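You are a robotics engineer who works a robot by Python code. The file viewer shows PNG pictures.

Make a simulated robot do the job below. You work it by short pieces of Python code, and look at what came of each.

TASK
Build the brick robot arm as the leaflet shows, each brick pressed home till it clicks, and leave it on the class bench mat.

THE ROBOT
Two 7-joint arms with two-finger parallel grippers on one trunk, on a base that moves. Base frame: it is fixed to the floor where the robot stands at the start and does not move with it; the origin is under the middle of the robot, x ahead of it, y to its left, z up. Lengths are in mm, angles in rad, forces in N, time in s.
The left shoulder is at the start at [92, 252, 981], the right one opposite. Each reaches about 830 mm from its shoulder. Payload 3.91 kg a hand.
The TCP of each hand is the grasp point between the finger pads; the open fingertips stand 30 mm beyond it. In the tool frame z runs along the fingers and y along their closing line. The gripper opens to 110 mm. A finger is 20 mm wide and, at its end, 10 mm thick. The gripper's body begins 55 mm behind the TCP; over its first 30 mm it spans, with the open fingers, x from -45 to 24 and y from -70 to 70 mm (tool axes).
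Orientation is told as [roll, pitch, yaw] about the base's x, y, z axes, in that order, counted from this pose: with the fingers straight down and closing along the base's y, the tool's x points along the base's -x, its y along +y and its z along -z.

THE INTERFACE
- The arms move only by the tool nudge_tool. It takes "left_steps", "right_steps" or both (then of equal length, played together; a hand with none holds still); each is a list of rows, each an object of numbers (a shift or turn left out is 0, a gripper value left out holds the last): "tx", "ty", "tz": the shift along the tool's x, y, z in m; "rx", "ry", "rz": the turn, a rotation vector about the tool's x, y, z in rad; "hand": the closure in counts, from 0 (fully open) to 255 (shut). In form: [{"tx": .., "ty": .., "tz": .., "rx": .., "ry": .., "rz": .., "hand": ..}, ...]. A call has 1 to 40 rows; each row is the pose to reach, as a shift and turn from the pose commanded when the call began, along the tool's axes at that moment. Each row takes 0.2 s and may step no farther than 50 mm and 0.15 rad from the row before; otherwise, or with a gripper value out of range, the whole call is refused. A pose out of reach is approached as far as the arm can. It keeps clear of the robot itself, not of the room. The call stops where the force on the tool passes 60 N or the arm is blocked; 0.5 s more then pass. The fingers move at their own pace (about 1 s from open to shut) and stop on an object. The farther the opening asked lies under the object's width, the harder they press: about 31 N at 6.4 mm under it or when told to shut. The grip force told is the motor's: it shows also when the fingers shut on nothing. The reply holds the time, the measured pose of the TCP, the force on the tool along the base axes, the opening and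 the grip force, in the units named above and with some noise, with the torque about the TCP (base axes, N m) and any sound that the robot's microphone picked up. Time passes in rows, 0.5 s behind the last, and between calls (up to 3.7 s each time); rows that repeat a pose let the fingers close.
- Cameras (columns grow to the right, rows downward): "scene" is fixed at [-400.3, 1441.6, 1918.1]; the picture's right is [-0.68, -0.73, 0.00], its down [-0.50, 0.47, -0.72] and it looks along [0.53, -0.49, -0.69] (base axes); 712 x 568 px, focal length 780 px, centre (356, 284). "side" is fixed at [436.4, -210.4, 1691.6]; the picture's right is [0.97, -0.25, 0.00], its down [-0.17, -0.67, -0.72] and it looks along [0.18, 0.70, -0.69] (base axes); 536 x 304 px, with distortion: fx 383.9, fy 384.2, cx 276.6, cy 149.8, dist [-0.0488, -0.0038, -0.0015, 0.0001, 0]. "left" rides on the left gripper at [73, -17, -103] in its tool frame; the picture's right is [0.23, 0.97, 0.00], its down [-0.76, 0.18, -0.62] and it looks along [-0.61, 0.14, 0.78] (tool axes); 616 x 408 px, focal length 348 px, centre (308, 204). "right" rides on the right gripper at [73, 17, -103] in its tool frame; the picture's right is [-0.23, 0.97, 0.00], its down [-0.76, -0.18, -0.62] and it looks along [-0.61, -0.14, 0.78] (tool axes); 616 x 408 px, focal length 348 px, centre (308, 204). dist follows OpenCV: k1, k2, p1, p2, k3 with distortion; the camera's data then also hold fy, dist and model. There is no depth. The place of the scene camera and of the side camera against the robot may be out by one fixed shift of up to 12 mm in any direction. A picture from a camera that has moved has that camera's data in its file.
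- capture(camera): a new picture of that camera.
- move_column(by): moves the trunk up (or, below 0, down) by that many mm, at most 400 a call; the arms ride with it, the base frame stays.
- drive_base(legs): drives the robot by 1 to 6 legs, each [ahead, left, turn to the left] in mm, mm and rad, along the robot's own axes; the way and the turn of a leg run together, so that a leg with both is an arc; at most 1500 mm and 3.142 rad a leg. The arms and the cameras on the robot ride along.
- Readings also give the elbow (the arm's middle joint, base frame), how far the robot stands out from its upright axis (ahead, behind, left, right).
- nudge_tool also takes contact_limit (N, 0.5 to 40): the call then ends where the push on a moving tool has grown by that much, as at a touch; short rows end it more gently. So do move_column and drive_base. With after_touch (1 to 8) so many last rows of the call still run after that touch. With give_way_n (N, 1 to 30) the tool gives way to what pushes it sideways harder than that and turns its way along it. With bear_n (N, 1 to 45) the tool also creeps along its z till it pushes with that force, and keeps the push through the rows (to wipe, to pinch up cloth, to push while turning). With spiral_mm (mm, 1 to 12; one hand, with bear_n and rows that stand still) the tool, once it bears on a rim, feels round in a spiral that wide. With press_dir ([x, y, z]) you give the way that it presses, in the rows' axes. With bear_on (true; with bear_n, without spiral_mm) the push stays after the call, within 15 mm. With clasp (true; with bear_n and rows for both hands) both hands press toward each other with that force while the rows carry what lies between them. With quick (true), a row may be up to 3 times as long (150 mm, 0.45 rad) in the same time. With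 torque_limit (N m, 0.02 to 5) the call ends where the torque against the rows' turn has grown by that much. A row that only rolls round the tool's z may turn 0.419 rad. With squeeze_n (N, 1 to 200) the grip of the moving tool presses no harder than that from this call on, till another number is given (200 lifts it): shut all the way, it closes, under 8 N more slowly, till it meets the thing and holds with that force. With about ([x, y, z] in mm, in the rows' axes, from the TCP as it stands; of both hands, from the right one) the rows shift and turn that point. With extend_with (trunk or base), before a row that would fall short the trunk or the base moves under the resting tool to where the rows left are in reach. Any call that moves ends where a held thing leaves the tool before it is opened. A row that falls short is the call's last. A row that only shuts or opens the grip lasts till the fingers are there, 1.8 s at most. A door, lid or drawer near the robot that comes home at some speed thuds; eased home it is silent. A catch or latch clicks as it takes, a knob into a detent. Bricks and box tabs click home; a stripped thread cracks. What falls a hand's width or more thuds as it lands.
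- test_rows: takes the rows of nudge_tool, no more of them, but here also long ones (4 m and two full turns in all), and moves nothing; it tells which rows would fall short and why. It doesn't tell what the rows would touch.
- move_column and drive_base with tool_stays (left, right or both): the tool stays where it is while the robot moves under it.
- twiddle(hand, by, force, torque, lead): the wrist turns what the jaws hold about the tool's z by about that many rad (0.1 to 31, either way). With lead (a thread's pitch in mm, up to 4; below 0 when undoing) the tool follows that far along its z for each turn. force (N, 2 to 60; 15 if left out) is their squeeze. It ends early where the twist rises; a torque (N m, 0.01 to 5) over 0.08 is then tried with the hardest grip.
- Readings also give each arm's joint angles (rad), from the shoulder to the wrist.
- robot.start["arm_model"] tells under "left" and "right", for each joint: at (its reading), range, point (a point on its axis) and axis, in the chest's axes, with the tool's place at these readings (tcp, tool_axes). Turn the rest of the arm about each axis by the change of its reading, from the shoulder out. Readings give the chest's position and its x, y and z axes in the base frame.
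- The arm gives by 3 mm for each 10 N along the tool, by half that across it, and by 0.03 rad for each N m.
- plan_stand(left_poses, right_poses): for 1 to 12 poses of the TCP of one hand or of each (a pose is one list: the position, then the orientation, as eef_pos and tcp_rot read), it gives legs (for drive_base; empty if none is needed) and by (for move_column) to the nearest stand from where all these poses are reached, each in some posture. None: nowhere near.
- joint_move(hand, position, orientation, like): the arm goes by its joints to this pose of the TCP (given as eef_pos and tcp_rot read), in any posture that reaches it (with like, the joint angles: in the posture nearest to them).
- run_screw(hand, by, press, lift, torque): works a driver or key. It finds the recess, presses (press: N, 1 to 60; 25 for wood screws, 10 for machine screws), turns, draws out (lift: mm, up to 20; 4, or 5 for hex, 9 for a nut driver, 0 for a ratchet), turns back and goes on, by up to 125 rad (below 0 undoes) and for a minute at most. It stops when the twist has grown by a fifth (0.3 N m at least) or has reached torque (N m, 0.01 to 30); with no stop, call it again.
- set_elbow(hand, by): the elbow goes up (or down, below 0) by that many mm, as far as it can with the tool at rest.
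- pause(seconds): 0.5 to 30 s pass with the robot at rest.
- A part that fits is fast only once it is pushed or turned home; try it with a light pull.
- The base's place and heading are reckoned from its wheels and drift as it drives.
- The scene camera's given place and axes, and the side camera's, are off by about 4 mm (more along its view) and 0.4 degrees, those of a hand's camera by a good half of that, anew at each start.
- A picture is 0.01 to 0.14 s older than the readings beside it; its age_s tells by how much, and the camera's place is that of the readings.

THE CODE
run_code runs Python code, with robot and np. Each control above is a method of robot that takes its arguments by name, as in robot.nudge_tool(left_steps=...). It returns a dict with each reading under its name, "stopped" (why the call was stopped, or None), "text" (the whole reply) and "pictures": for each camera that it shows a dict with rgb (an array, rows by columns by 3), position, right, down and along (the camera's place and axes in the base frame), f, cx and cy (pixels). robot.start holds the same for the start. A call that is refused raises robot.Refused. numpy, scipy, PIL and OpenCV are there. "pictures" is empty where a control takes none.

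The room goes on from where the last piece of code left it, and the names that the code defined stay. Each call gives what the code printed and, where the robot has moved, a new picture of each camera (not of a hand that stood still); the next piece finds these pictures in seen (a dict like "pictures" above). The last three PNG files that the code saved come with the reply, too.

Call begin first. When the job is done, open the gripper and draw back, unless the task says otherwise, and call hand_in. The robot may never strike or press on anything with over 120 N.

Request:
begin()

```text
The code runs in /workdir/runs/start0.
clock: 0.0
left_eef_pos: [333.9, 349.7, 1121.2]
left_tcp_rot: [0.0, 0.002, 0.002]
left_contact_force: [-0.3, -0.6, 0.6]
left_moment: [0.04, -0.01, 0.03]
left_width: 109.8
left_gripper_force: 0.0
left_joint angles: [0.536, 2.087, 0.897, 1.911, -0.752, 1.993, -2.34]
left_elbow: [130.4, 530.9, 1162.6]
right_eef_pos: [362.7, 48.9, 1090.7]
right_tcp_rot: [-0.002, -0.002, -0.001]
right_contact_force: [0.4, 0.5, 0.6]
right_moment: [-0.03, -0.01, -0.02]
right_width: 110.2
right_gripper_force: 0.1
right_joint angles: [2.658, -0.003, -1.098, 1.534, 2.047, -2.011, 1.754]
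right_elbow: [384.8, -225.5, 1138.1]
trunk travel left (down, up): [-240.0, 274.0]
robot x, y, heading: [0.4, -0.2, 0.002]
stands out: [456.0, 322.0, 608.0, 317.0]
chest position: [75.4, 0.8, 993.1]
chest axes: [[0.8013, 0.0, -0.5983], [0.0, 1.0, 0.0], [0.5983, 0.0, 0.8013]]
at 0 s; pictures: scene, right, left, side
```

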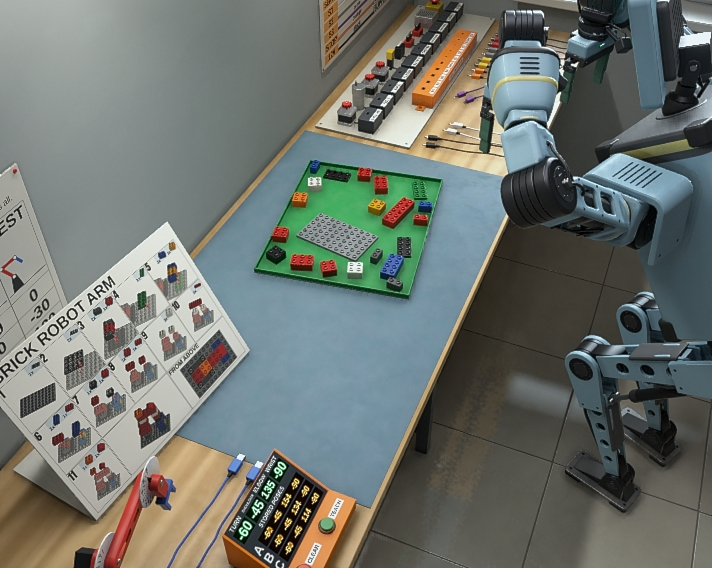

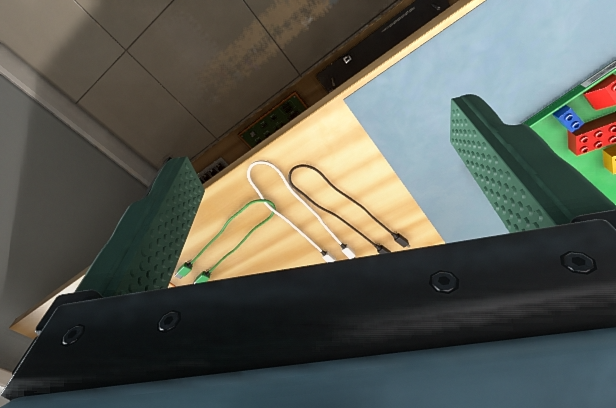

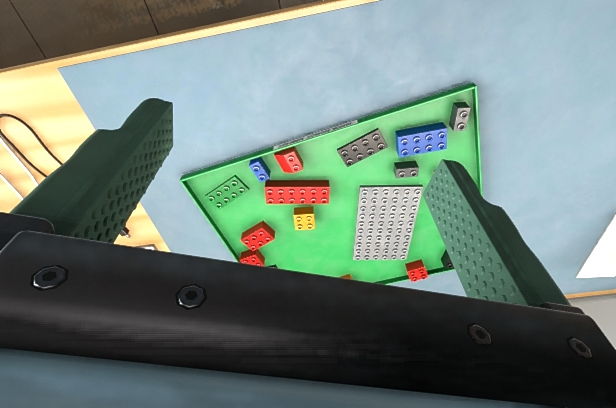

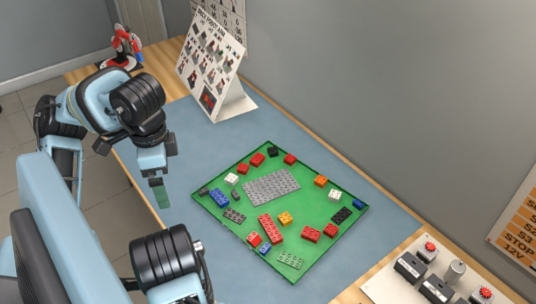

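```python
import numpy as np, cv2
from PIL import Image
print(robot.start.keys())
for k,v in robot.start['pictures'].items():
    print(k,{a:(b if a!='rgb' else b.shape) for a,b in v.items()})
print(robot.start['arm_model'])
def save(img,name,box=None,s=1):
    if box is not None:
        x0,y0,x1,y1=box; img=img[y0:y1,x0:x1]
    if s!=1: img=cv2.resize(np.ascontiguousarray(img),None,fx=s,fy=s,interpolation=cv2.INTER_CUBIC)
    Image.fromarray(img).save(name)
P=robot.start['pictures']
save(P['scene']['rgb'],'a.png',(0,210,260,530),4)
save(P['scene']['rgb'],'b.png',(240,140,460,310),5)
```

```text
dict_keys(['stopped', 'text', 'clock', 'left_eef_pos', 'left_tcp_rot', 'left_contact_force', 'left_moment', 'left_width', 'left_gripper_force', 'left_joint angles', 'left_elbow', 'right_eef_pos', 'right_tcp_rot', 'right_contact_force', 'right_moment', 'right_width', 'right_gripper_force', 'right_joint angles', 'right_elbow', 'trunk travel left (down, up)', 'robot x, y, heading', 'stands out', 'chest position', 'chest axes', 'pictures', 'arm_model'])
scene {'position': array([-400.3, 1441.6, 1918.1]), 'right': array([-0.6828, -0.7306,  0.    ]), 'down': array([-0.5036,  0.4707, -0.7245]), 'along': array([ 0.5293, -0.4947, -0.6893]), 'f': 780.3, 'cx': 356.0, 'cy': 284.0, 'age_s': 0.108, 'rgb': (568, 712, 3)}
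right {'position': array([ 287.6,   66.1, 1194.2]), 'right': array([2.273e-01, 9.738e-01, 8.000e-04]), 'down': array([ 0.7612, -0.1781,  0.6236]), 'along': array([ 0.6074, -0.1411, -0.7817]), 'f': 347.7, 'cx': 308.0, 'cy': 204.0, 'age_s': 0.134, 'rgb': (408, 616, 3)}
left {'position': array([ 262.3,  335.3, 1221.5]), 'right': array([-2.287e-01,  9.735e-01,  1.000e-04]), 'down': array([0.7612, 0.1788, 0.6234]), 'along': array([ 0.6069,  0.1426, -0.7819]), 'f': 347.7, 'cx': 308.0, 'cy': 204.0, 'age_s': 0.108, 'rgb': (408, 616, 3)}
side {'position': array([ 436.4, -210.4, 1691.6]), 'right': array([ 0.9693, -0.246 ,  0.    ]), 'down': array([-0.1696, -0.6681, -0.7245]), 'along': array([ 0.1783,  0.7023, -0.6892]), 'f': 383.9, 'cx': 276.6, 'cy': 149.8, 'fy': 384.2, 'dist': array([-0.0488, -0.0038, -0.0015,  0.0001,  0.    ]), 'model': 'radial', 'age_s': 0.131, 'rgb': (304, 536, 3)}
{'left': {'at': [0.53547, 2.08759, 0.8964, 1.91079, -0.75171, 1.99386, -2.34084], 'range': [[-1.15192, 2.96706], [-0.40143, 2.56563], [-2.56563, 2.56563], [0.03491, 2.51327], [-2.86234, 2.86234], [-2.00713, 2.00713], [-3.00197, 3.00197]], 'point': [[20.0, 182.0, 0.0], [20.0, 252.0, 0.0], [-5.2, 338.8, 42.4], [-58.2, 529.7, 168.5], [-37.5, 486.2, 259.3], [17.6, 349.6, 407.4], [50.5, 349.6, 363.4]], 'axis': [[0.0, -1.0, 0.0], [0.86, 0.0, 0.5103], [0.2522, -0.8694, -0.425], [0.9488, 0.3086, -0.0683], [-0.2636, 0.6538, -0.7093], [0.5741, 0.6972, 0.4293], [-0.5985, -0.0003, 0.8011]], 'slides': [False, False, False, False, False, False, False], 'tcp': [131.3, 349.7, 255.2], 'tool_axes': [[-0.8011, -0.0015, -0.5985], [-0.0014, 1.0, -0.0006], [0.5985, 0.0003, -0.8011]]}, 'right': {'at': [2.65849, -0.00332, -1.09746, 1.53467, 2.0471, -2.00992, 1.75493], 'range': [[-1.15192, 2.96706], [-0.40143, 2.56563], [-2.56563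, 2.56563], [0.03491, 2.51327], [-2.86234, 2.86234], [-2.00713, 2.00713], [-3.00197, 3.00197]], 'point': [[20.0, -182.0, 0.0], [20.0, -252.0, 0.0], [66.4, -251.7, 88.4], [162.4, -224.2, 301.0], [138.7, -137.6, 351.0], [57.6, 48.2, 401.3], [90.6, 48.3, 357.3]], 'axis': [[0.0, -1.0, 0.0], [0.8855, 0.0, -0.4645], [0.4645, 0.0034, 0.8855], [-0.7874, -0.4559, 0.4148], [-0.3881, 0.8896, 0.241], [0.7867, 0.1835, 0.5895], [0.5996, 0.0004, -0.8003]], 'slides': [False, False, False, False, False, False, False], 'tcp': [171.5, 48.3, 249.3], 'tool_axes': [[-0.8003, -0.0004, -0.5996], [-0.0006, 1.0, 0.0001], [0.5996, 0.0004, -0.8003]]}}
at 0 s; pictures: a.png, b.png
```

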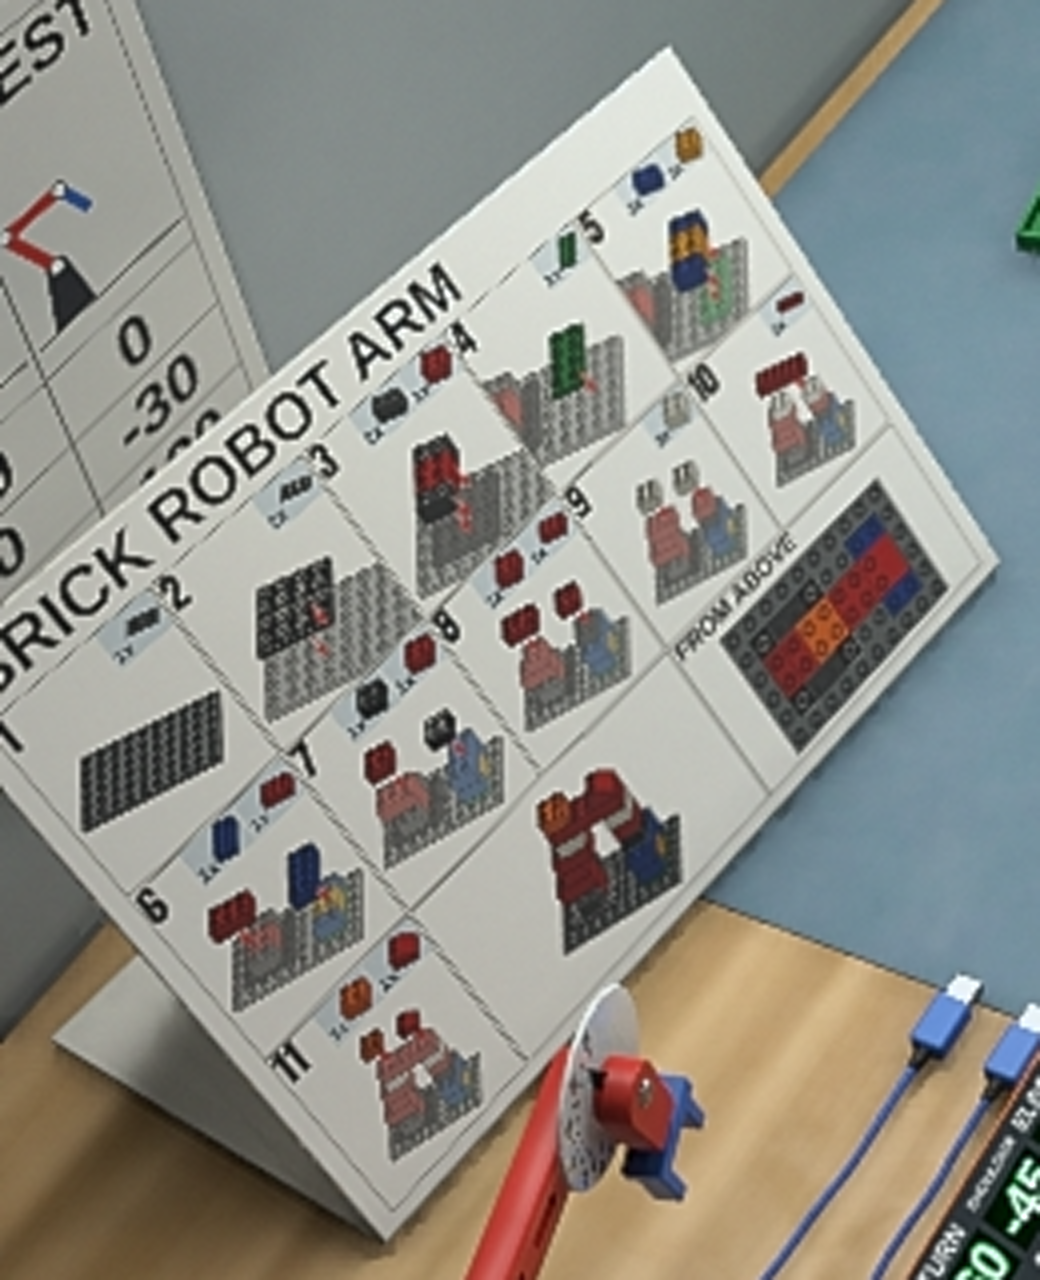

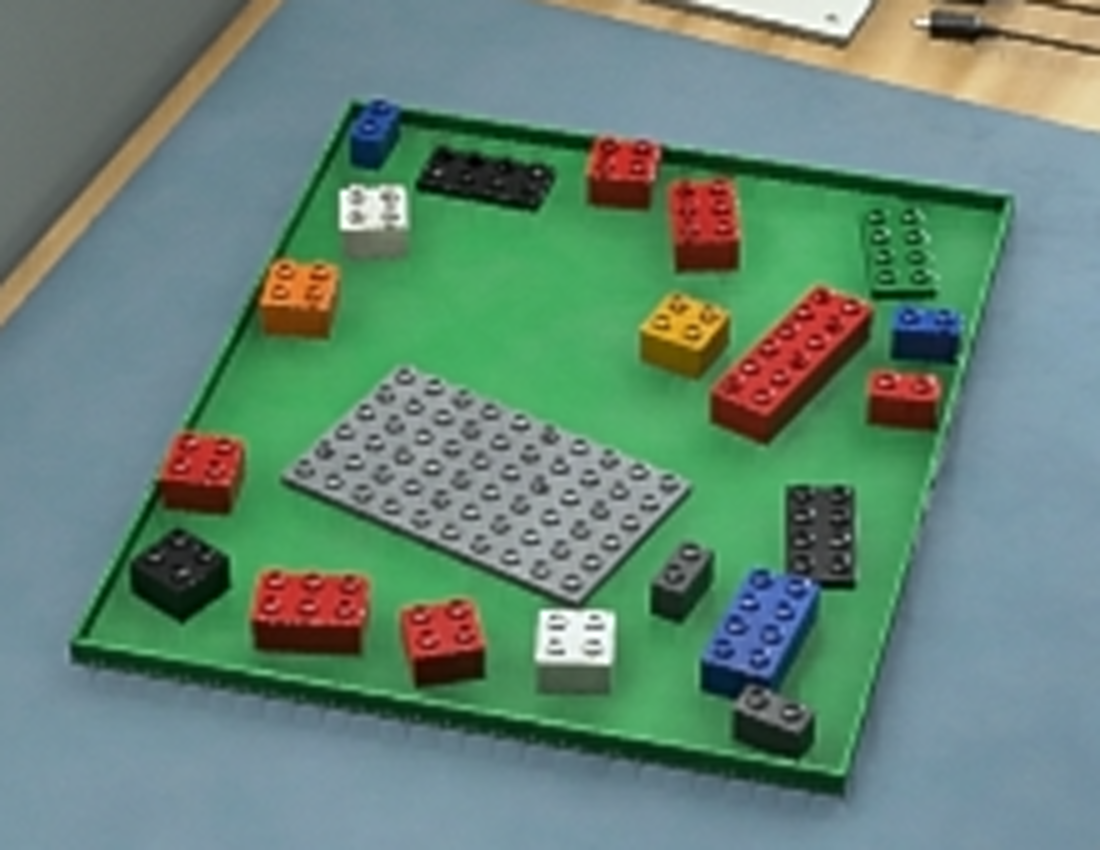

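```python
from scipy.spatial.transform import Rotation as Rot
np.set_printoptions(precision=2,suppress=True,linewidth=160)
def ray(c,u,v):
    x=(u-c['cx'])/c['f']; y=(v-c['cy'])/c.get('fy',c['f'])
    if 'dist' in c:
        K=np.array([[c['f'],0,c['cx']],[0,c['fy'],c['cy']],[0,0,1]])
        x,y=cv2.undistortPoints(np.array([[[u,v]]],float),K,np.array(c['dist']))[0,0]
    d=c['along']+x*c['right']+y*c['down']
    return np.array(c['position'],float),d/np.linalg.norm(d)
def onz(c,u,v,z):
    o,d=ray(c,u,v); return o+d*(z-o[2])/d[2]
def proj(c,p):
    p=np.atleast_2d(p)-c['position']
    z=p@c['along']; x=p@c['right']/z; y=p@c['down']/z
    if 'dist' in c:
        k1,k2,p1,p2,k3=c['dist']; r2=x*x+y*y; k=1+k1*r2+k2*r2*r2
        x,y=x*k+2*p1*x*y+p2*(r2+2*x*x), y*k+p1*(r2+2*y*y)+2*p2*x*y
    return np.stack([c['cx']+c['f']*x,c['cy']+c.get('fy',c['f'])*y],-1)
def tri(obs):
    A=np.zeros((3,3));b=np.zeros(3);R=[]
    for c,u,v in obs:
        o,d=ray(c,u,v);M=np.eye(3)-np.outer(d,d);A+=M;b+=M@o;R.append((o,M))
    p=np.linalg.solve(A,b)
    return p,[round(float(np.linalg.norm(M@(p-o))),1) for o,M in R]
S=P['scene'];D=P['side'];L=P['left']
print('tray corners')
print(tri([(S,442,179.5),(D,295,283),(L,181,177)]))
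print(tri([(S,409,295),(D,191,194),(L,475,83)]))
print(tri([(S,254.5,269),(D,269,141)]))
print(tri([(S,310.5,160.5),(D,369,206)]))
print('plate')
print(tri([(S,378,237),(D,255,208),(L,360,186)]))
print(tri([(S,356,260),(D,243,187),(L,423,186)]))
print(tri([(S,296,236),(D,287,168),(L,407,260)]))
print(tri([(S,320.5,213),(D,300,187),(L,353,259)]))
print('leaflet')
print(tri([(S,167,222),(D,245,48)]))
print(tri([(S,249.5,350),(D,213,122)]))
print(tri([(S,96,520),(D,176,69)]))
save(D['rgb'],'a.png',None,2.5)
save(L['rgb'],'b.png',None,2)
```

```text
tray corners
(array([593.1 , 222.61, 790.2 ]), [2.6, 4.1, 5.9])
(array([365.81, 575.76, 791.89]), [0.1, 5.2, 5.2])
(array([653.11, 757.81, 788.2 ]), [2.4, 2.4])
(array([875.4 , 406.82, 789.09]), [0.7, 0.7])
plate
(array([548.23, 486.34, 784.57]), [0.8, 1.1, 1.4])
(array([526.46, 577.49, 784.9 ]), [1.5, 2.0, 1.9])
(array([681.18, 619.53, 786.73]), [4.5, 1.0, 3.6])
(array([699.78, 525.81, 789.91]), [2.7, 2.7, 4.2])
leaflet
(array([ 618.71,  951.47, 1047.09]), [4.1, 4.1])
(array([475.73, 907.93, 789.4 ]), [3.4, 3.4])
(array([ 360.61, 1308.53,  789.02]), [8.4, 8.4])
at 0 s; pictures: a.png, b.png
```

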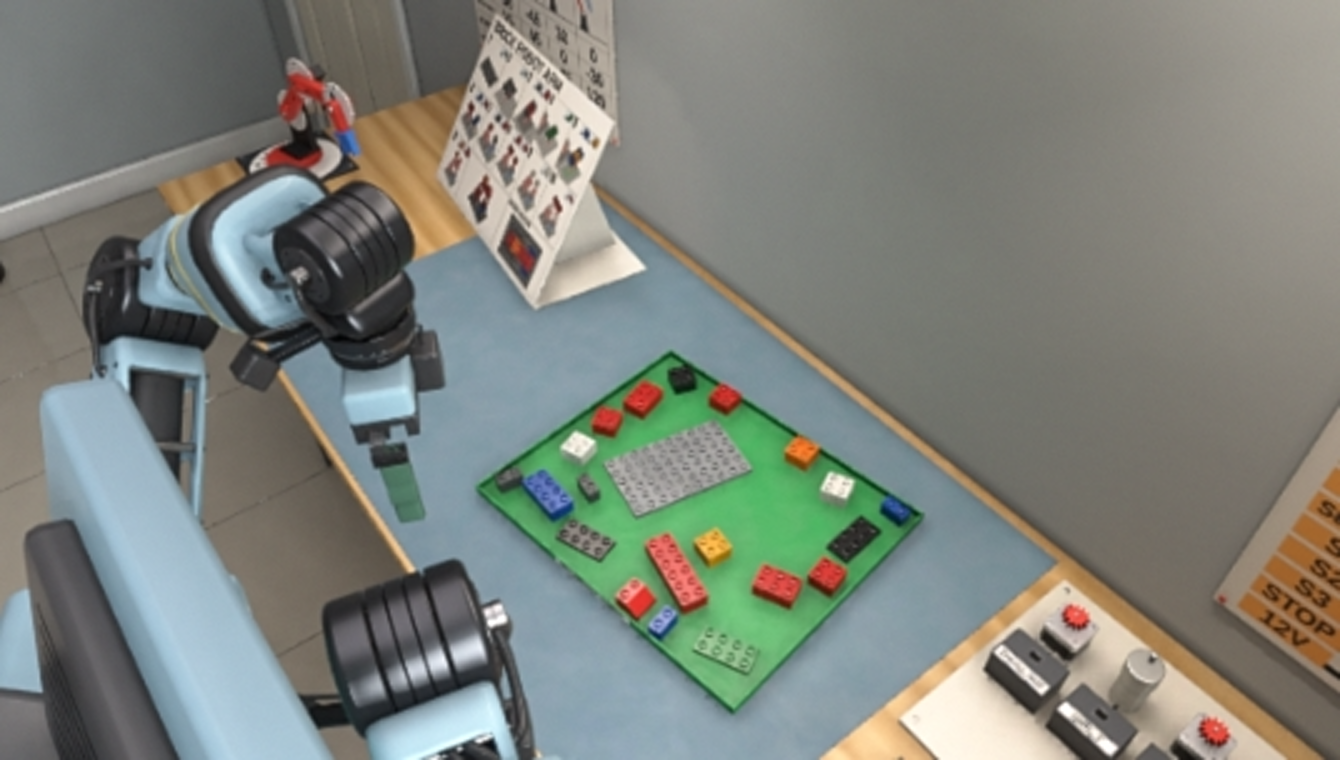

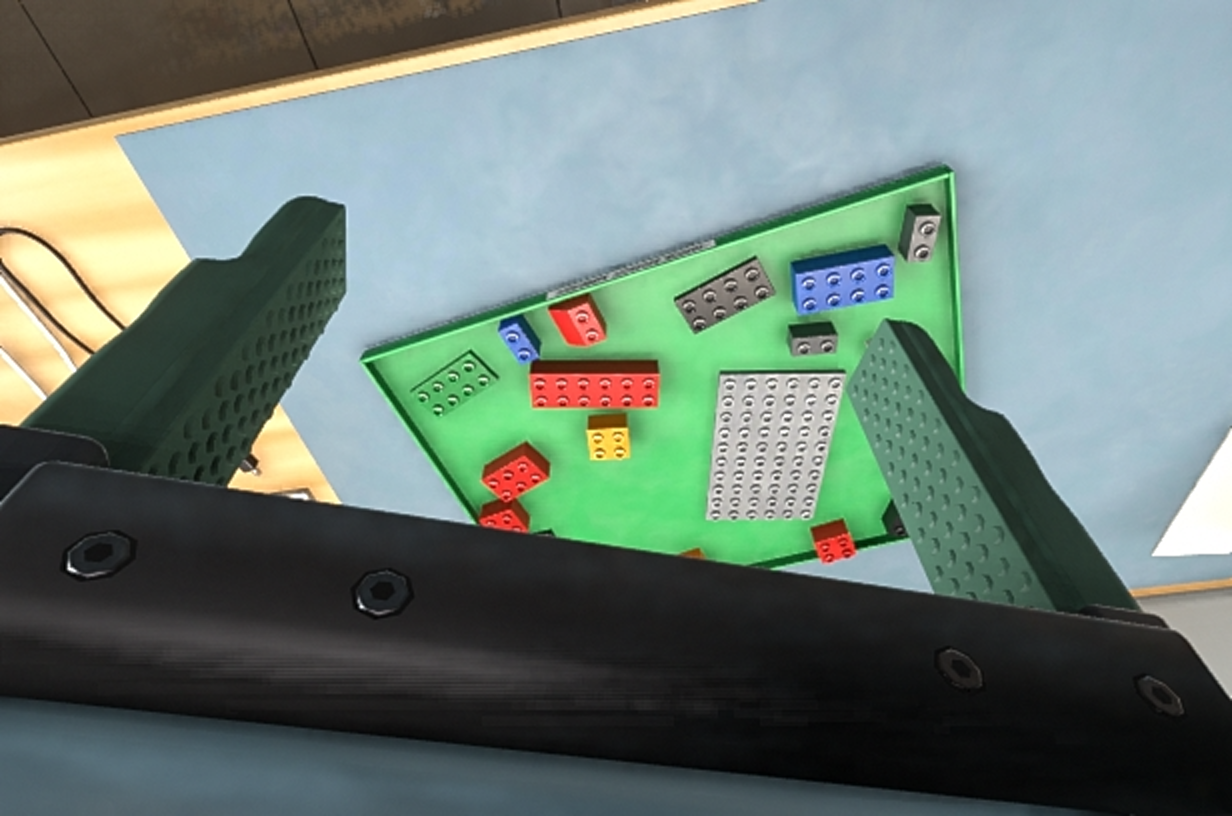

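```python
for n,(u,v) in dict(matfar=(309,131),edge1=(505,213),edge2=(372,505),matnear=(359,505),edge3=(345,565),back1=(200,250),back2=(300,135)).items(): print(n,onz(S,u,v,780))
for n,(u,v) in dict(m=(58,67),e1=(0,68),e2=(340,0)).items(): print(n,onz(L,u,v,780))
print('feet',[onz(S,u,v,0) for u,v in [(567,470),(625,510),(660,460),(680,440)]])
print('leg',onz(S,420,452,0))
R0=np.diag([-1.,1,-1])
def Rof(rpy): return Rot.from_euler('xyz',rpy).as_matrix()@R0
def rpyof(R): return Rot.from_matrix(R@R0.T).as_euler('xyz')
print(robot.plan_stand(left_poses=[[400,560,820,0,0,0.57],[650,720,820,0,0,0.57],[450,750,820,0,0,0.57],[600,550,820,0,0,0.57]],right_poses=[[600,250,820,0,0,0.57],[850,400,820,0,0,0.57],[600,550,820,0,0,0.57]]))
```

```text
matfar [991.38 312.35 780.  ]
edge1 [411.66 205.53 780.  ]
edge2 [ 73.86 962.73 780.  ]
matnear [ 88.33 978.22 780.  ]
edge3 [  27.98 1064.44  780.  ]
back1 [789.74 802.85 780.  ]
back2 [992.94 342.35 780.  ]
m [464.84  65.57 780.  ]
e1 [482.55  -4.57 780.  ]
e2 [315.87 384.27 780.  ]
feet [array([ 99.52, 150.86,   0.  ]), array([-84.46, 139.8 ,   0.  ]), array([-63.57, -72.63,   0.  ]), array([ -66.64, -177.14,    0.  ])]
leg [427.66 413.03   0.  ]
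{'stopped': None, 'text': 'legs: [[150.0, 600.0, 0.0], [0.0, 0.0, 0.262]]\nby: 100.0', 'legs': [[150.0, 600.0, 0.0], [0.0, 0.0, 0.262]], 'by': 100.0, 'pictures': {}}
at 0 s; pictures: scene, side
```

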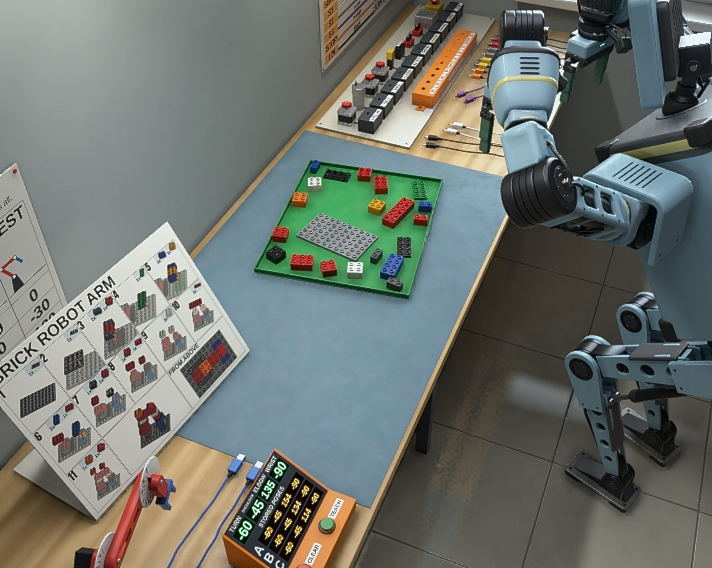

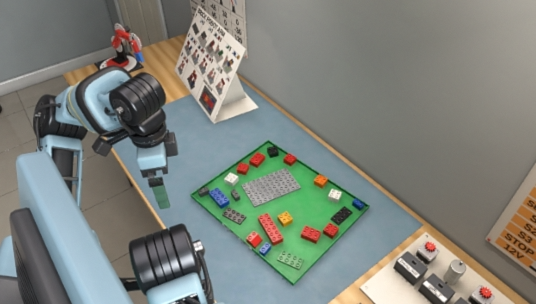

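```python
r=robot.drive_base(legs=[[0,0,0.42],[100,560,0]])
print(r['text'])
```

```text
clock: 6.6
left_eef_pos: [43.3, 1010.0, 1120.2]
left_tcp_rot: [0.0, -0.001, 0.406]
left_contact_force: [-0.7, -0.3, -0.4]
left_moment: [0.01, -0.01, 0.01]
left_width: 109.8
left_gripper_force: 0.0
left_joint angles: [0.536, 2.087, 0.897, 1.911, -0.752, 1.993, -2.34]
left_elbow: [-214.0, 1093.4, 1161.3]
right_eef_pos: [189.6, 742.3, 1090.5]
right_tcp_rot: [0.0, -0.001, 0.406]
right_contact_force: [-0.3, -0.3, -0.7]
right_moment: [0.04, -0.01, -0.01]
right_width: 110.2
right_gripper_force: 0.0
right_joint angles: [2.658, -0.003, -1.098, 1.534, 2.047, -2.011, 1.754]
right_elbow: [318.4, 502.0, 1136.9]
trunk travel left (down, up): [-240.0, 274.0]
robot x, y, heading: [-124.4, 558.6, 0.405]
stands out: [456.0, 322.0, 608.0, 317.0]
chest position: [-55.7, 584.7, 993.0]
chest axes: [[0.7367, 0.3156, -0.598], [-0.3938, 0.9192, -0.0001], [0.5497, 0.2356, 0.8015]]
at 7 s; pictures: scene, right, left, side
```

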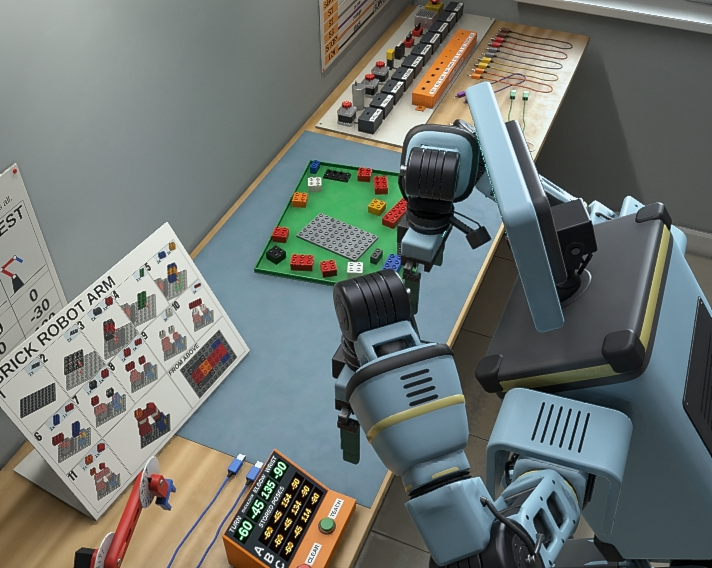

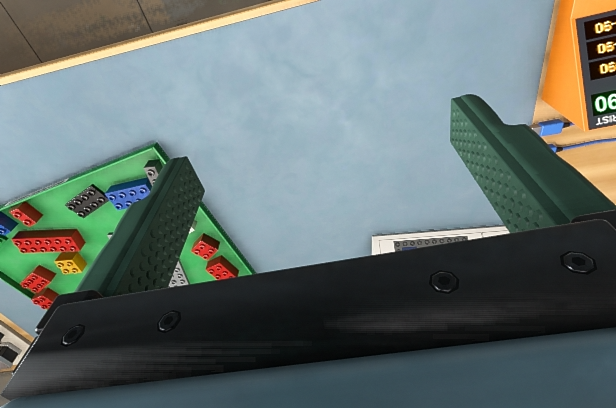

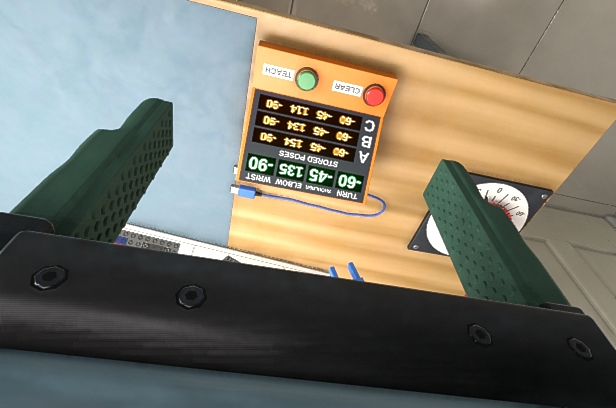

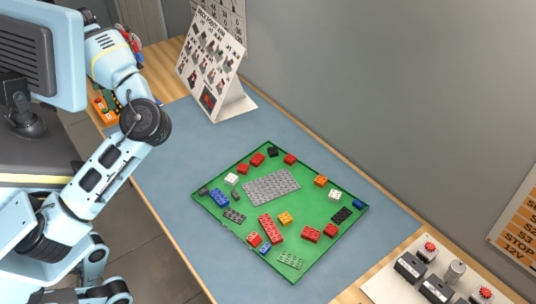

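```python
last=r
def upd(r):
    global last
    if 'left_eef_pos' in r: last=r
    return r
def pose(h,r=None):
    r=r or last
    return np.array(r[h+'_eef_pos'],float),Rof(r[h+'_tcp_rot'])
def mkrows(p0,R0_,way,step=35,rstep=0.11,hand=None):
    rows=[];pa,Ra=p0,R0_
    for pb,Rb in way:
        pb=np.array(pb,float)
        rv=Rot.from_matrix(Ra.T@Rb).as_rotvec()
        n=max(1,int(np.ceil(max(np.linalg.norm(pb-pa)/step,np.linalg.norm(rv)/rstep))))
        for i in range(1,n+1):
            p=pa+(pb-pa)*i/n; R=Ra@Rot.from_rotvec(rv*i/n).as_matrix()
            t=R0_.T@(p-p0)/1000; w=Rot.from_matrix(R0_.T@R).as_rotvec()
            row=dict(tx=float(t[0]),ty=float(t[1]),tz=float(t[2]),rx=float(w[0]),ry=float(w[1]),rz=float(w[2]))
            if hand is not None: row['hand']=hand
            rows.append(row)
        pa,Ra=pb,Rb
    return rows
def brief(r,h):
    print(h,'pos',r[h+'_eef_pos'],'rot',r[h+'_tcp_rot'],'F',r[h+'_contact_force'],'M',r[h+'_moment'],'w',r[h+'_width'],'g',r[h+'_gripper_force'],'stop',r['stopped'])
    ex=[l for l in r['text'].split('\n') if not l.startswith(('left_','right_','clock','trunk travel','robot x','stands out','chest '))]
    if ex: print('   ',ex)
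def goto(h,p,R,hand=None,step=35,rstep=0.11,quiet=False,**kw):
    p0,Ra=pose(h)
    rows=mkrows(p0,Ra,[(p,R)],step,rstep,hand)
    assert len(rows)<=40,len(rows)
    r=upd(robot.nudge_tool(**{h+'_steps':rows},**kw))
    if not quiet: brief(r,h)
    return r
def test(h,p,R):
    p0,Ra=pose(h)
    return robot.test_rows(**{h+'_steps':mkrows(p0,Ra,[(p,R)])})['text']
def orth(M):
    U,_,V=np.linalg.svd(M);return U@V
CAM={'left':(np.array([73,-17,-103.]),orth(np.array([[0.2287,0.9735,0],[-0.7612,0.1788,-0.6234],[-0.6069,0.1426,0.7819]]).T)),
     'right':(np.array([73,17,-103.]),orth(np.array([[-0.2287,0.9735,0],[-0.7612,-0.1788,-0.6234],[-0.6069,-0.1426,0.7819]]).T))}
def look_pose(h,target,vd,right,dist,v=120):
    vd=vd/np.linalg.norm(vd); right=right-vd*(right@vd); right/=np.linalg.norm(right)
    Rv=np.stack([right,np.cross(vd,right),vd],1)
    a=np.arctan((204-v)/347.7)
    Rc=Rv@Rot.from_rotvec([-a,0,0]).as_matrix()
    R=Rc@CAM[h][1].T
    return np.array(target)-vd*dist-R@CAM[h][0],R
BL=np.array([361,1309,785.]);lx=np.array([0.276,-0.961,0]);ly=np.array([0.474,0.143,0.869]);ln=np.cross(lx,ly)
p,R=look_pose('left',BL+210*lx+150*ly,-ln,-lx,380)
print(p,rpyof(R),test('left',p,R))
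r=goto('left',p,R)
def cap(n):
    r=robot.capture(camera=n); 
    return r['pictures'][n]
c=cap('left'); save(c['rgb'][::-1,::-1],'a.png',None,2)
```

```text
[ 288.78 1070.68 1062.8 ] [ 0.16 -0.6  -0.  ] every row is in reach
left pos [291.6, 1068.5, 1061.2] rot [0.162, -0.597, -0.001] F [0.2, 0.7, -0.1] M [-0.01, -0.02, 0.01] w 109.8 g 0.1 stop None
    ["left joints allow a turn about the tool's z of: [0.175, -5.934]"]
at 9 s; pictures: scene, left, side, a.png
```

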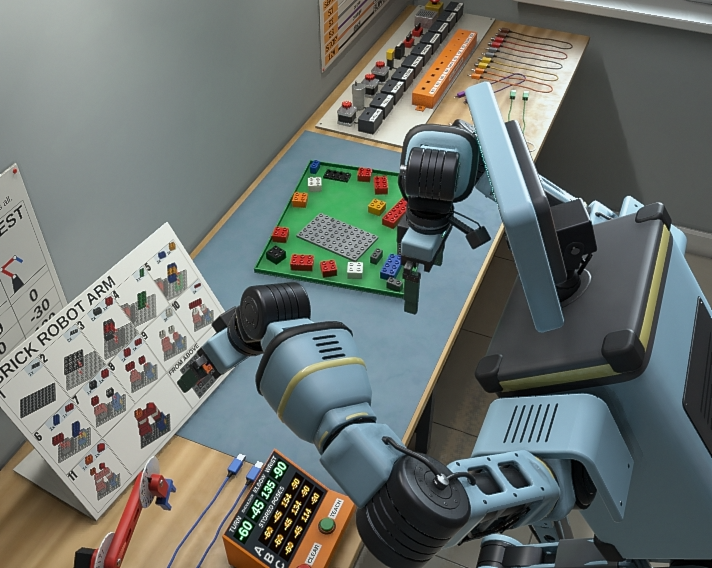

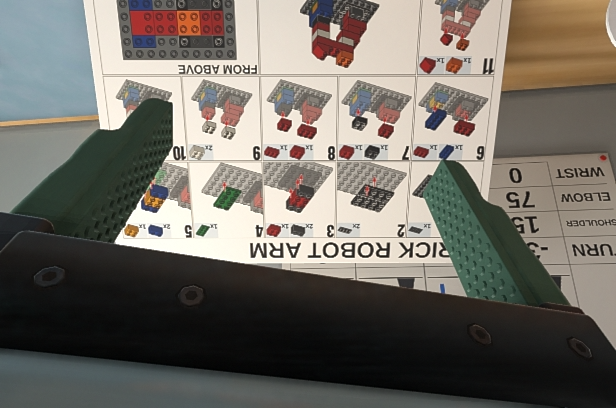

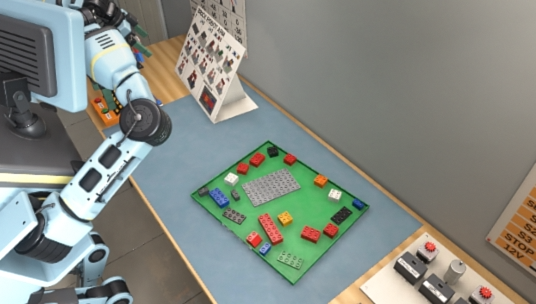

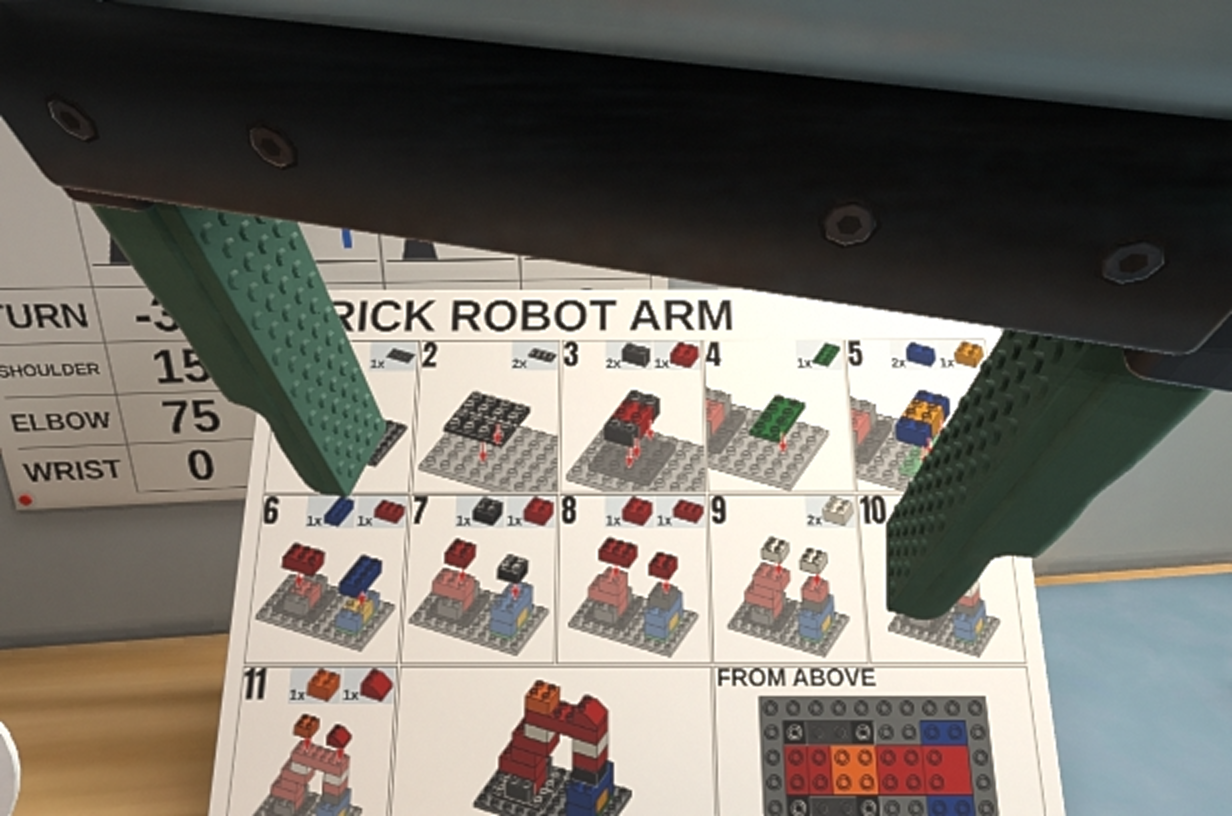

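```python
def onplane(c,u,v,o,n):
    oo,d=ray(c,u,v); return oo+d*((o-oo)@n)/(d@n)
def rect(c,cx,cy,w,h,s):
    xs=(np.arange(int(w*s))+.5)/s+cx-w/2; ys=cy+h/2-(np.arange(int(h*s))+.5)/s
    X,Y=np.meshgrid(xs,ys); pts=BL+X[...,None]*lx+Y[...,None]*ly
    uv=proj(c,pts.reshape(-1,3)).reshape(X.shape+(2,)).astype(np.float32)-0.5
    return cv2.remap(c['rgb'],uv[...,0],uv[...,1],cv2.INTER_LANCZOS4)
c1=c
p,R=look_pose('left',BL+210*lx+180*ly,-ln,-lx,260)
r=goto('left',p,R)
c2=cap('left')
save(np.hstack([rect(c1,210,180,240,200,3),rect(c2,210,180,240,200,3)]),'a.png')
```

```text
left pos [401.3, 1104.8, 1029.2] rot [0.162, -0.598, -0.001] F [0.6, 0.2, -0.9] M [0.0, 0.05, 0.0] w 109.8 g 0.2 stop None
    ["left joints allow a turn about the tool's z of: [0.0, -5.934]"]
at 10 s; pictures: scene, left, side, a.png
```

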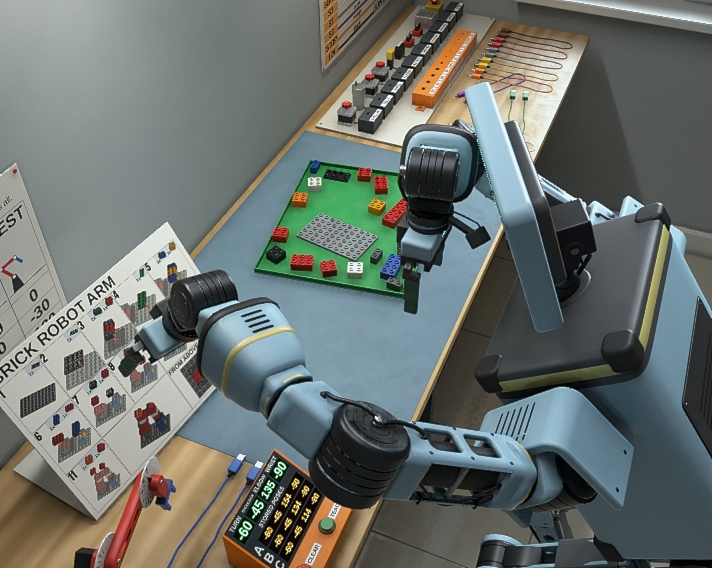

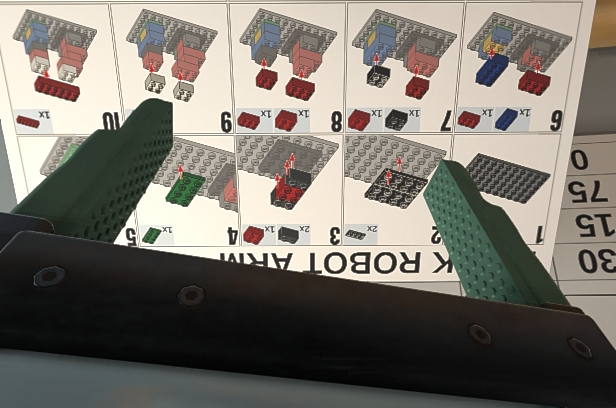

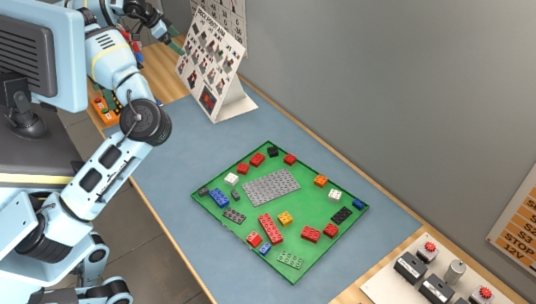

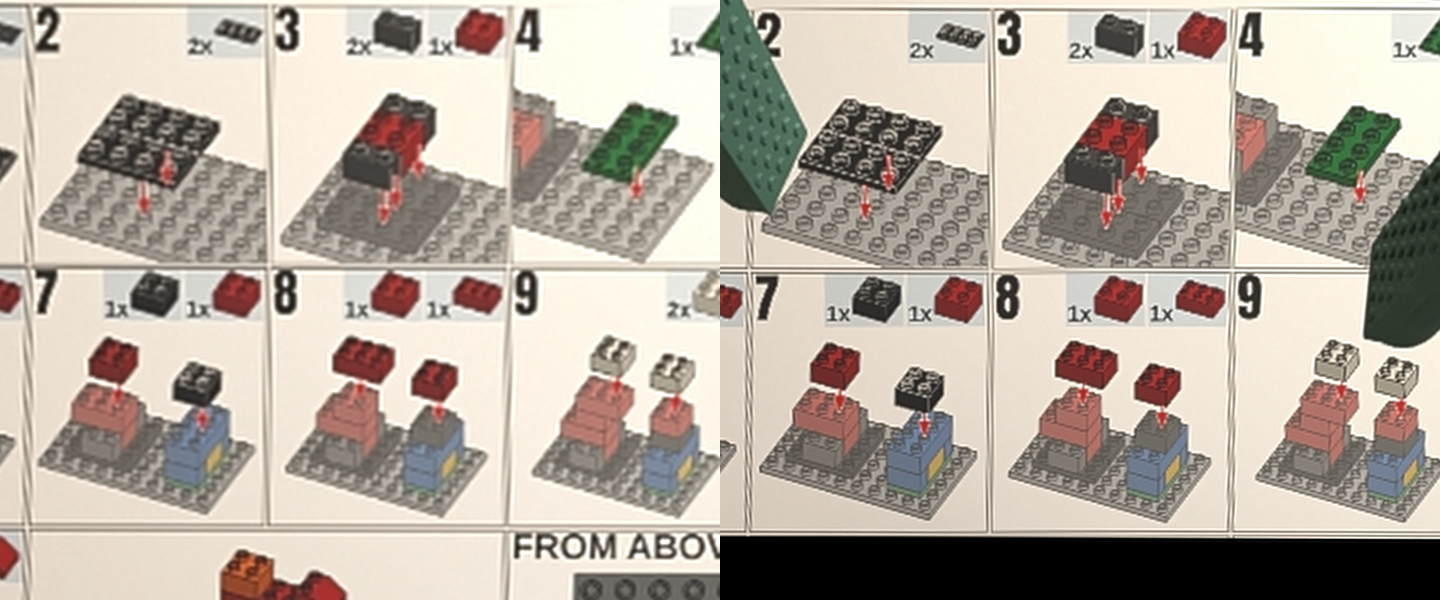

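```python
def clear(p,R):
    return min((p+R@np.array([a,b,30.])-BL)@ln for a in(-10,10) for b in(-68,68))
LV={}
def view(x,y,d=190):
    p,R=look_pose('left',BL+x*lx+y*ly,-ln,-lx,d,v=115)
    assert clear(p,R)>22,clear(p,R)
    r=goto('left',p,R,quiet=True); 
    print(x,y,round(clear(p,R)),np.array(r['left_eef_pos'])-p,r['stopped'])
    cs=[cap('left') for i in range(3)]
    c=dict(cs[-1]); c['rgb']=np.mean([k['rgb'] for k in cs],0).astype(np.uint8)
    LV[(x,y)]=c; return c
ims=[]
for x in (130,210,290,370):
    c=view(x,222); ims.append(rect(c,x,222,90,90,8))
save(np.hstack(ims[:2]),'a.png');save(np.hstack(ims[2:]),'b.png')
```

```text
130 222 28 [-41.63 -67.88  -1.85] None
210 222 28 [-62.61  11.1   -1.35] None
290 222 28 [-55.09  54.98  -1.65] None
370 222 28 [-75.47 131.76  -2.05] None
at 13 s; pictures: scene, left, side, a.png, b.png
```

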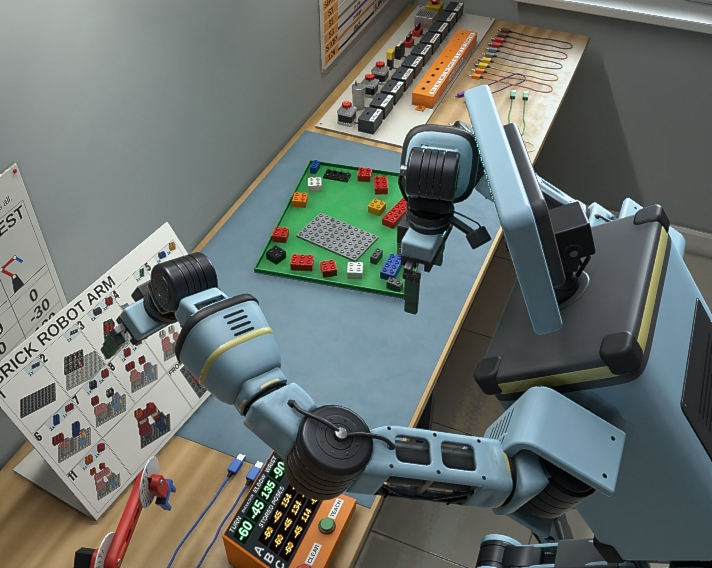

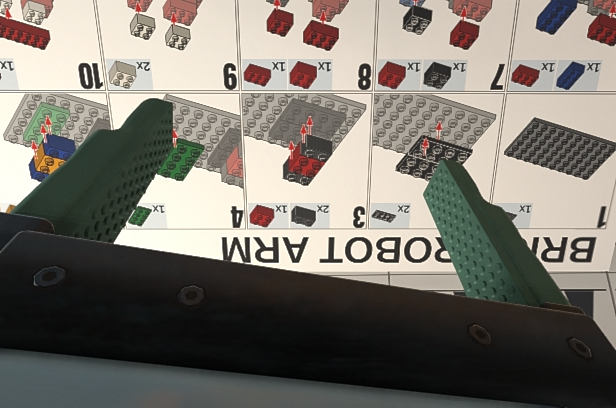

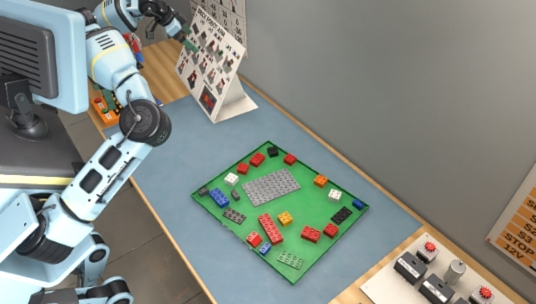

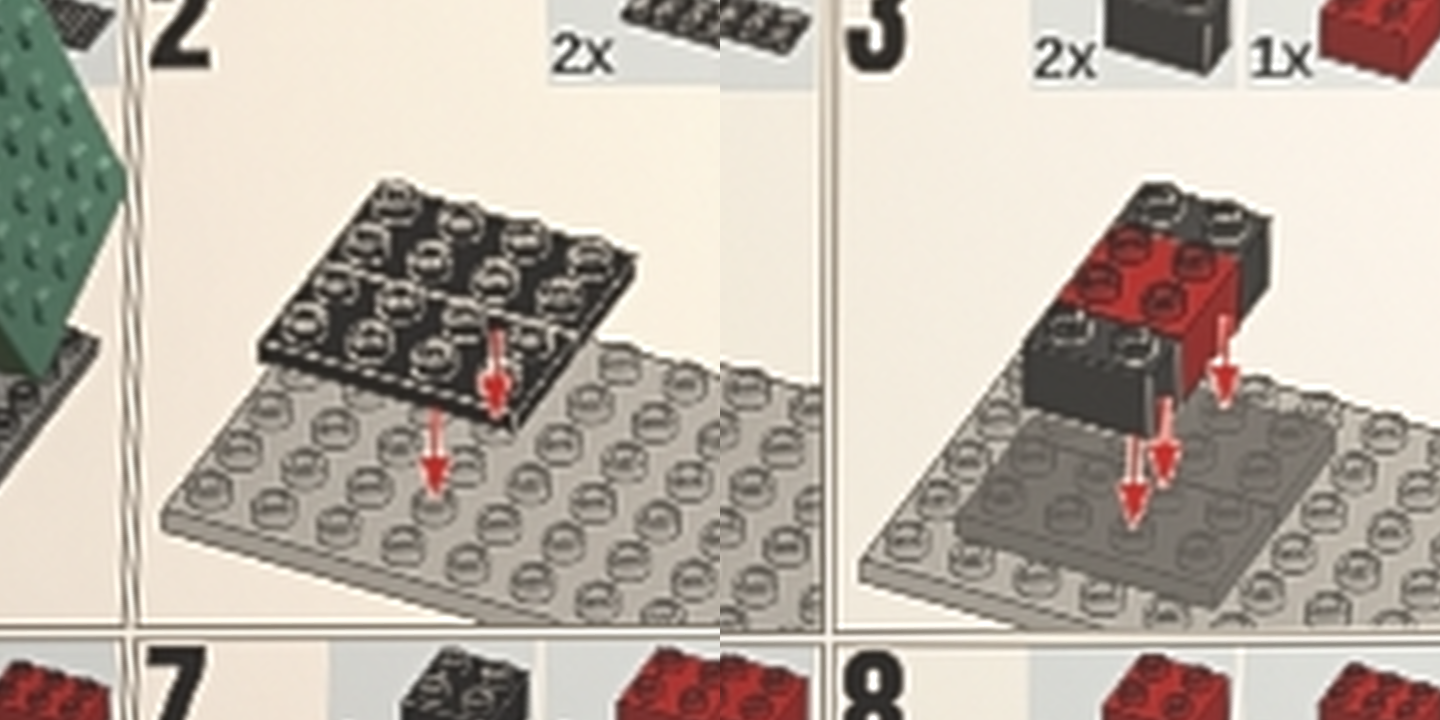

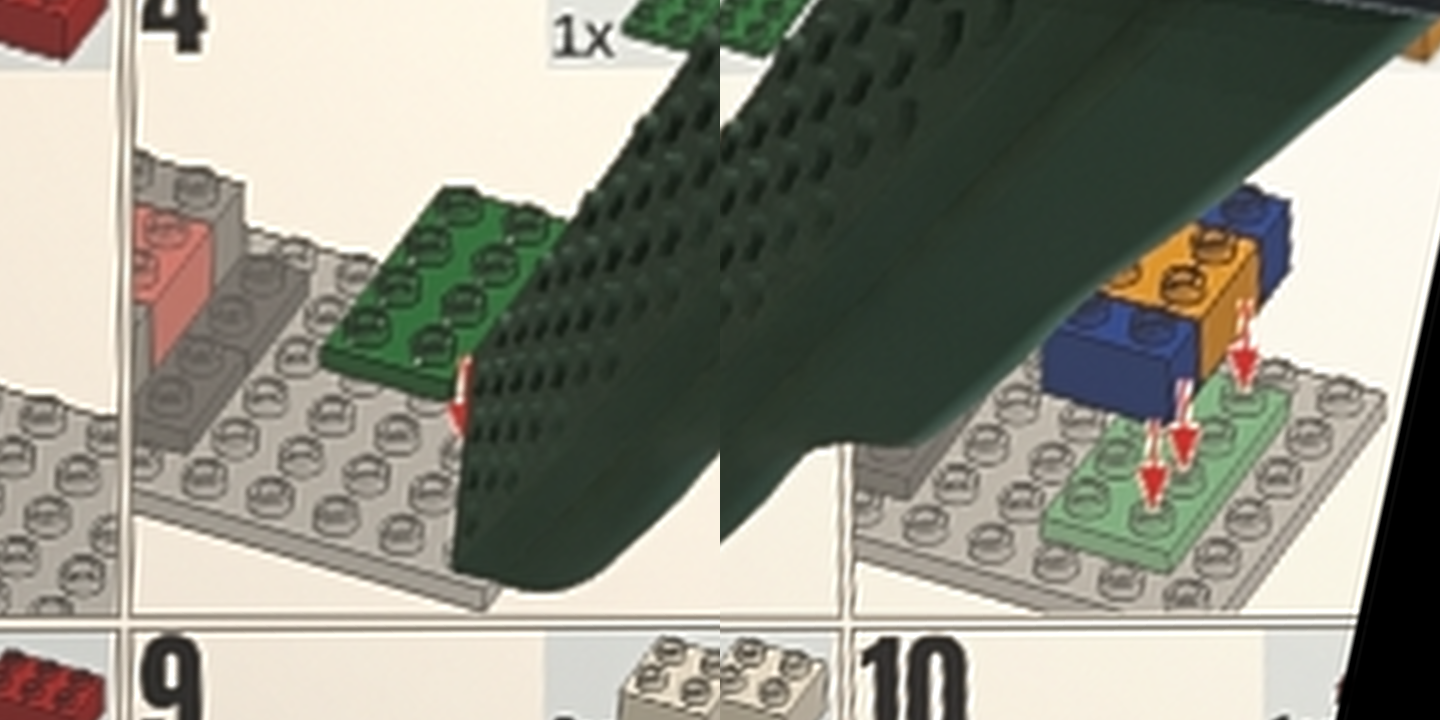

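```python
print(last['text'])
p,R=look_pose('left',BL+370*lx+222*ly,-ln,-lx,190,v=115)
print(test('left',p,R))
p0,R0c=pose('left')
r=goto('left',p0+ln*110,R0c)
print(r['left_joint angles'],r['left_elbow'])
```

```text
clock: 12.8
left_eef_pos: [450.8, 1104.7, 1030.9]
left_tcp_rot: [0.159, -0.61, 0.006]
left_contact_force: [0.2, 0.8, 1.0]
left_moment: [0.0, 0.01, -0.03]
left_width: 109.8
left_gripper_force: 0.1
left_joint angles: [-0.548, 2.562, 1.553, 1.065, -1.614, 1.304, -2.983]
left_elbow: [48.1, 1072.6, 1081.8]
left hand out of reach, approached as far as the arm can: row 1 (row 1: joint 2, 7 at its end (1 is at the shoulder); short by 29.0 mm and 0.0 rad)
right_eef_pos: [190.1, 742.5, 1090.3]
right_tcp_rot: [0.0, -0.001, 0.406]
right_contact_force: [-0.7, 1.2, -0.2]
right_moment: [-0.03, -0.01, -0.02]
right_width: 110.2
right_gripper_force: 0.1
right_joint angles: [2.672, -0.007, -1.091, 1.522, 2.053, -2.018, 1.754]
right_elbow: [317.4, 501.5, 1132.6]
left joints allow a turn about the tool's z of: [0.0, -5.934]
trunk travel left (down, up): [-235.0, 279.0]
robot x, y, heading: [-124.3, 558.6, 0.405]
stands out: [789.0, 322.0, 474.0, 317.0]
chest position: [-54.4, 586.5, 987.5]
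chest axes: [[0.7339, 0.3144, -0.6021], [-0.3938, 0.9192, -0.0001], [0.5534, 0.2372, 0.7984]]
left hand would fall short: row 1, 2, 3, 4, 5 (row 1: joint 2, 7 at its end (1 is at the shoulder); short by 30.0 mm and 0.0 rad; another posture of the arm reaches the last pose; with extend_with the robot looks for a place from which the rows are in reach)
left pos [361.3, 1076.8, 1084.7] rot [0.165, -0.613, 0.004] F [-0.6, 0.0, -0.6] M [0.02, -0.02, -0.02] w 109.8 g 0.1 stop None
    ["left joints allow a turn about the tool's z of: [0.175, -5.76]"]
[-0.415, 2.358, 1.606, 1.44, -1.593, 1.466, -2.813] [-15.9, 1109.8, 1100.5]
at 14 s; pictures: scene, left, side
```

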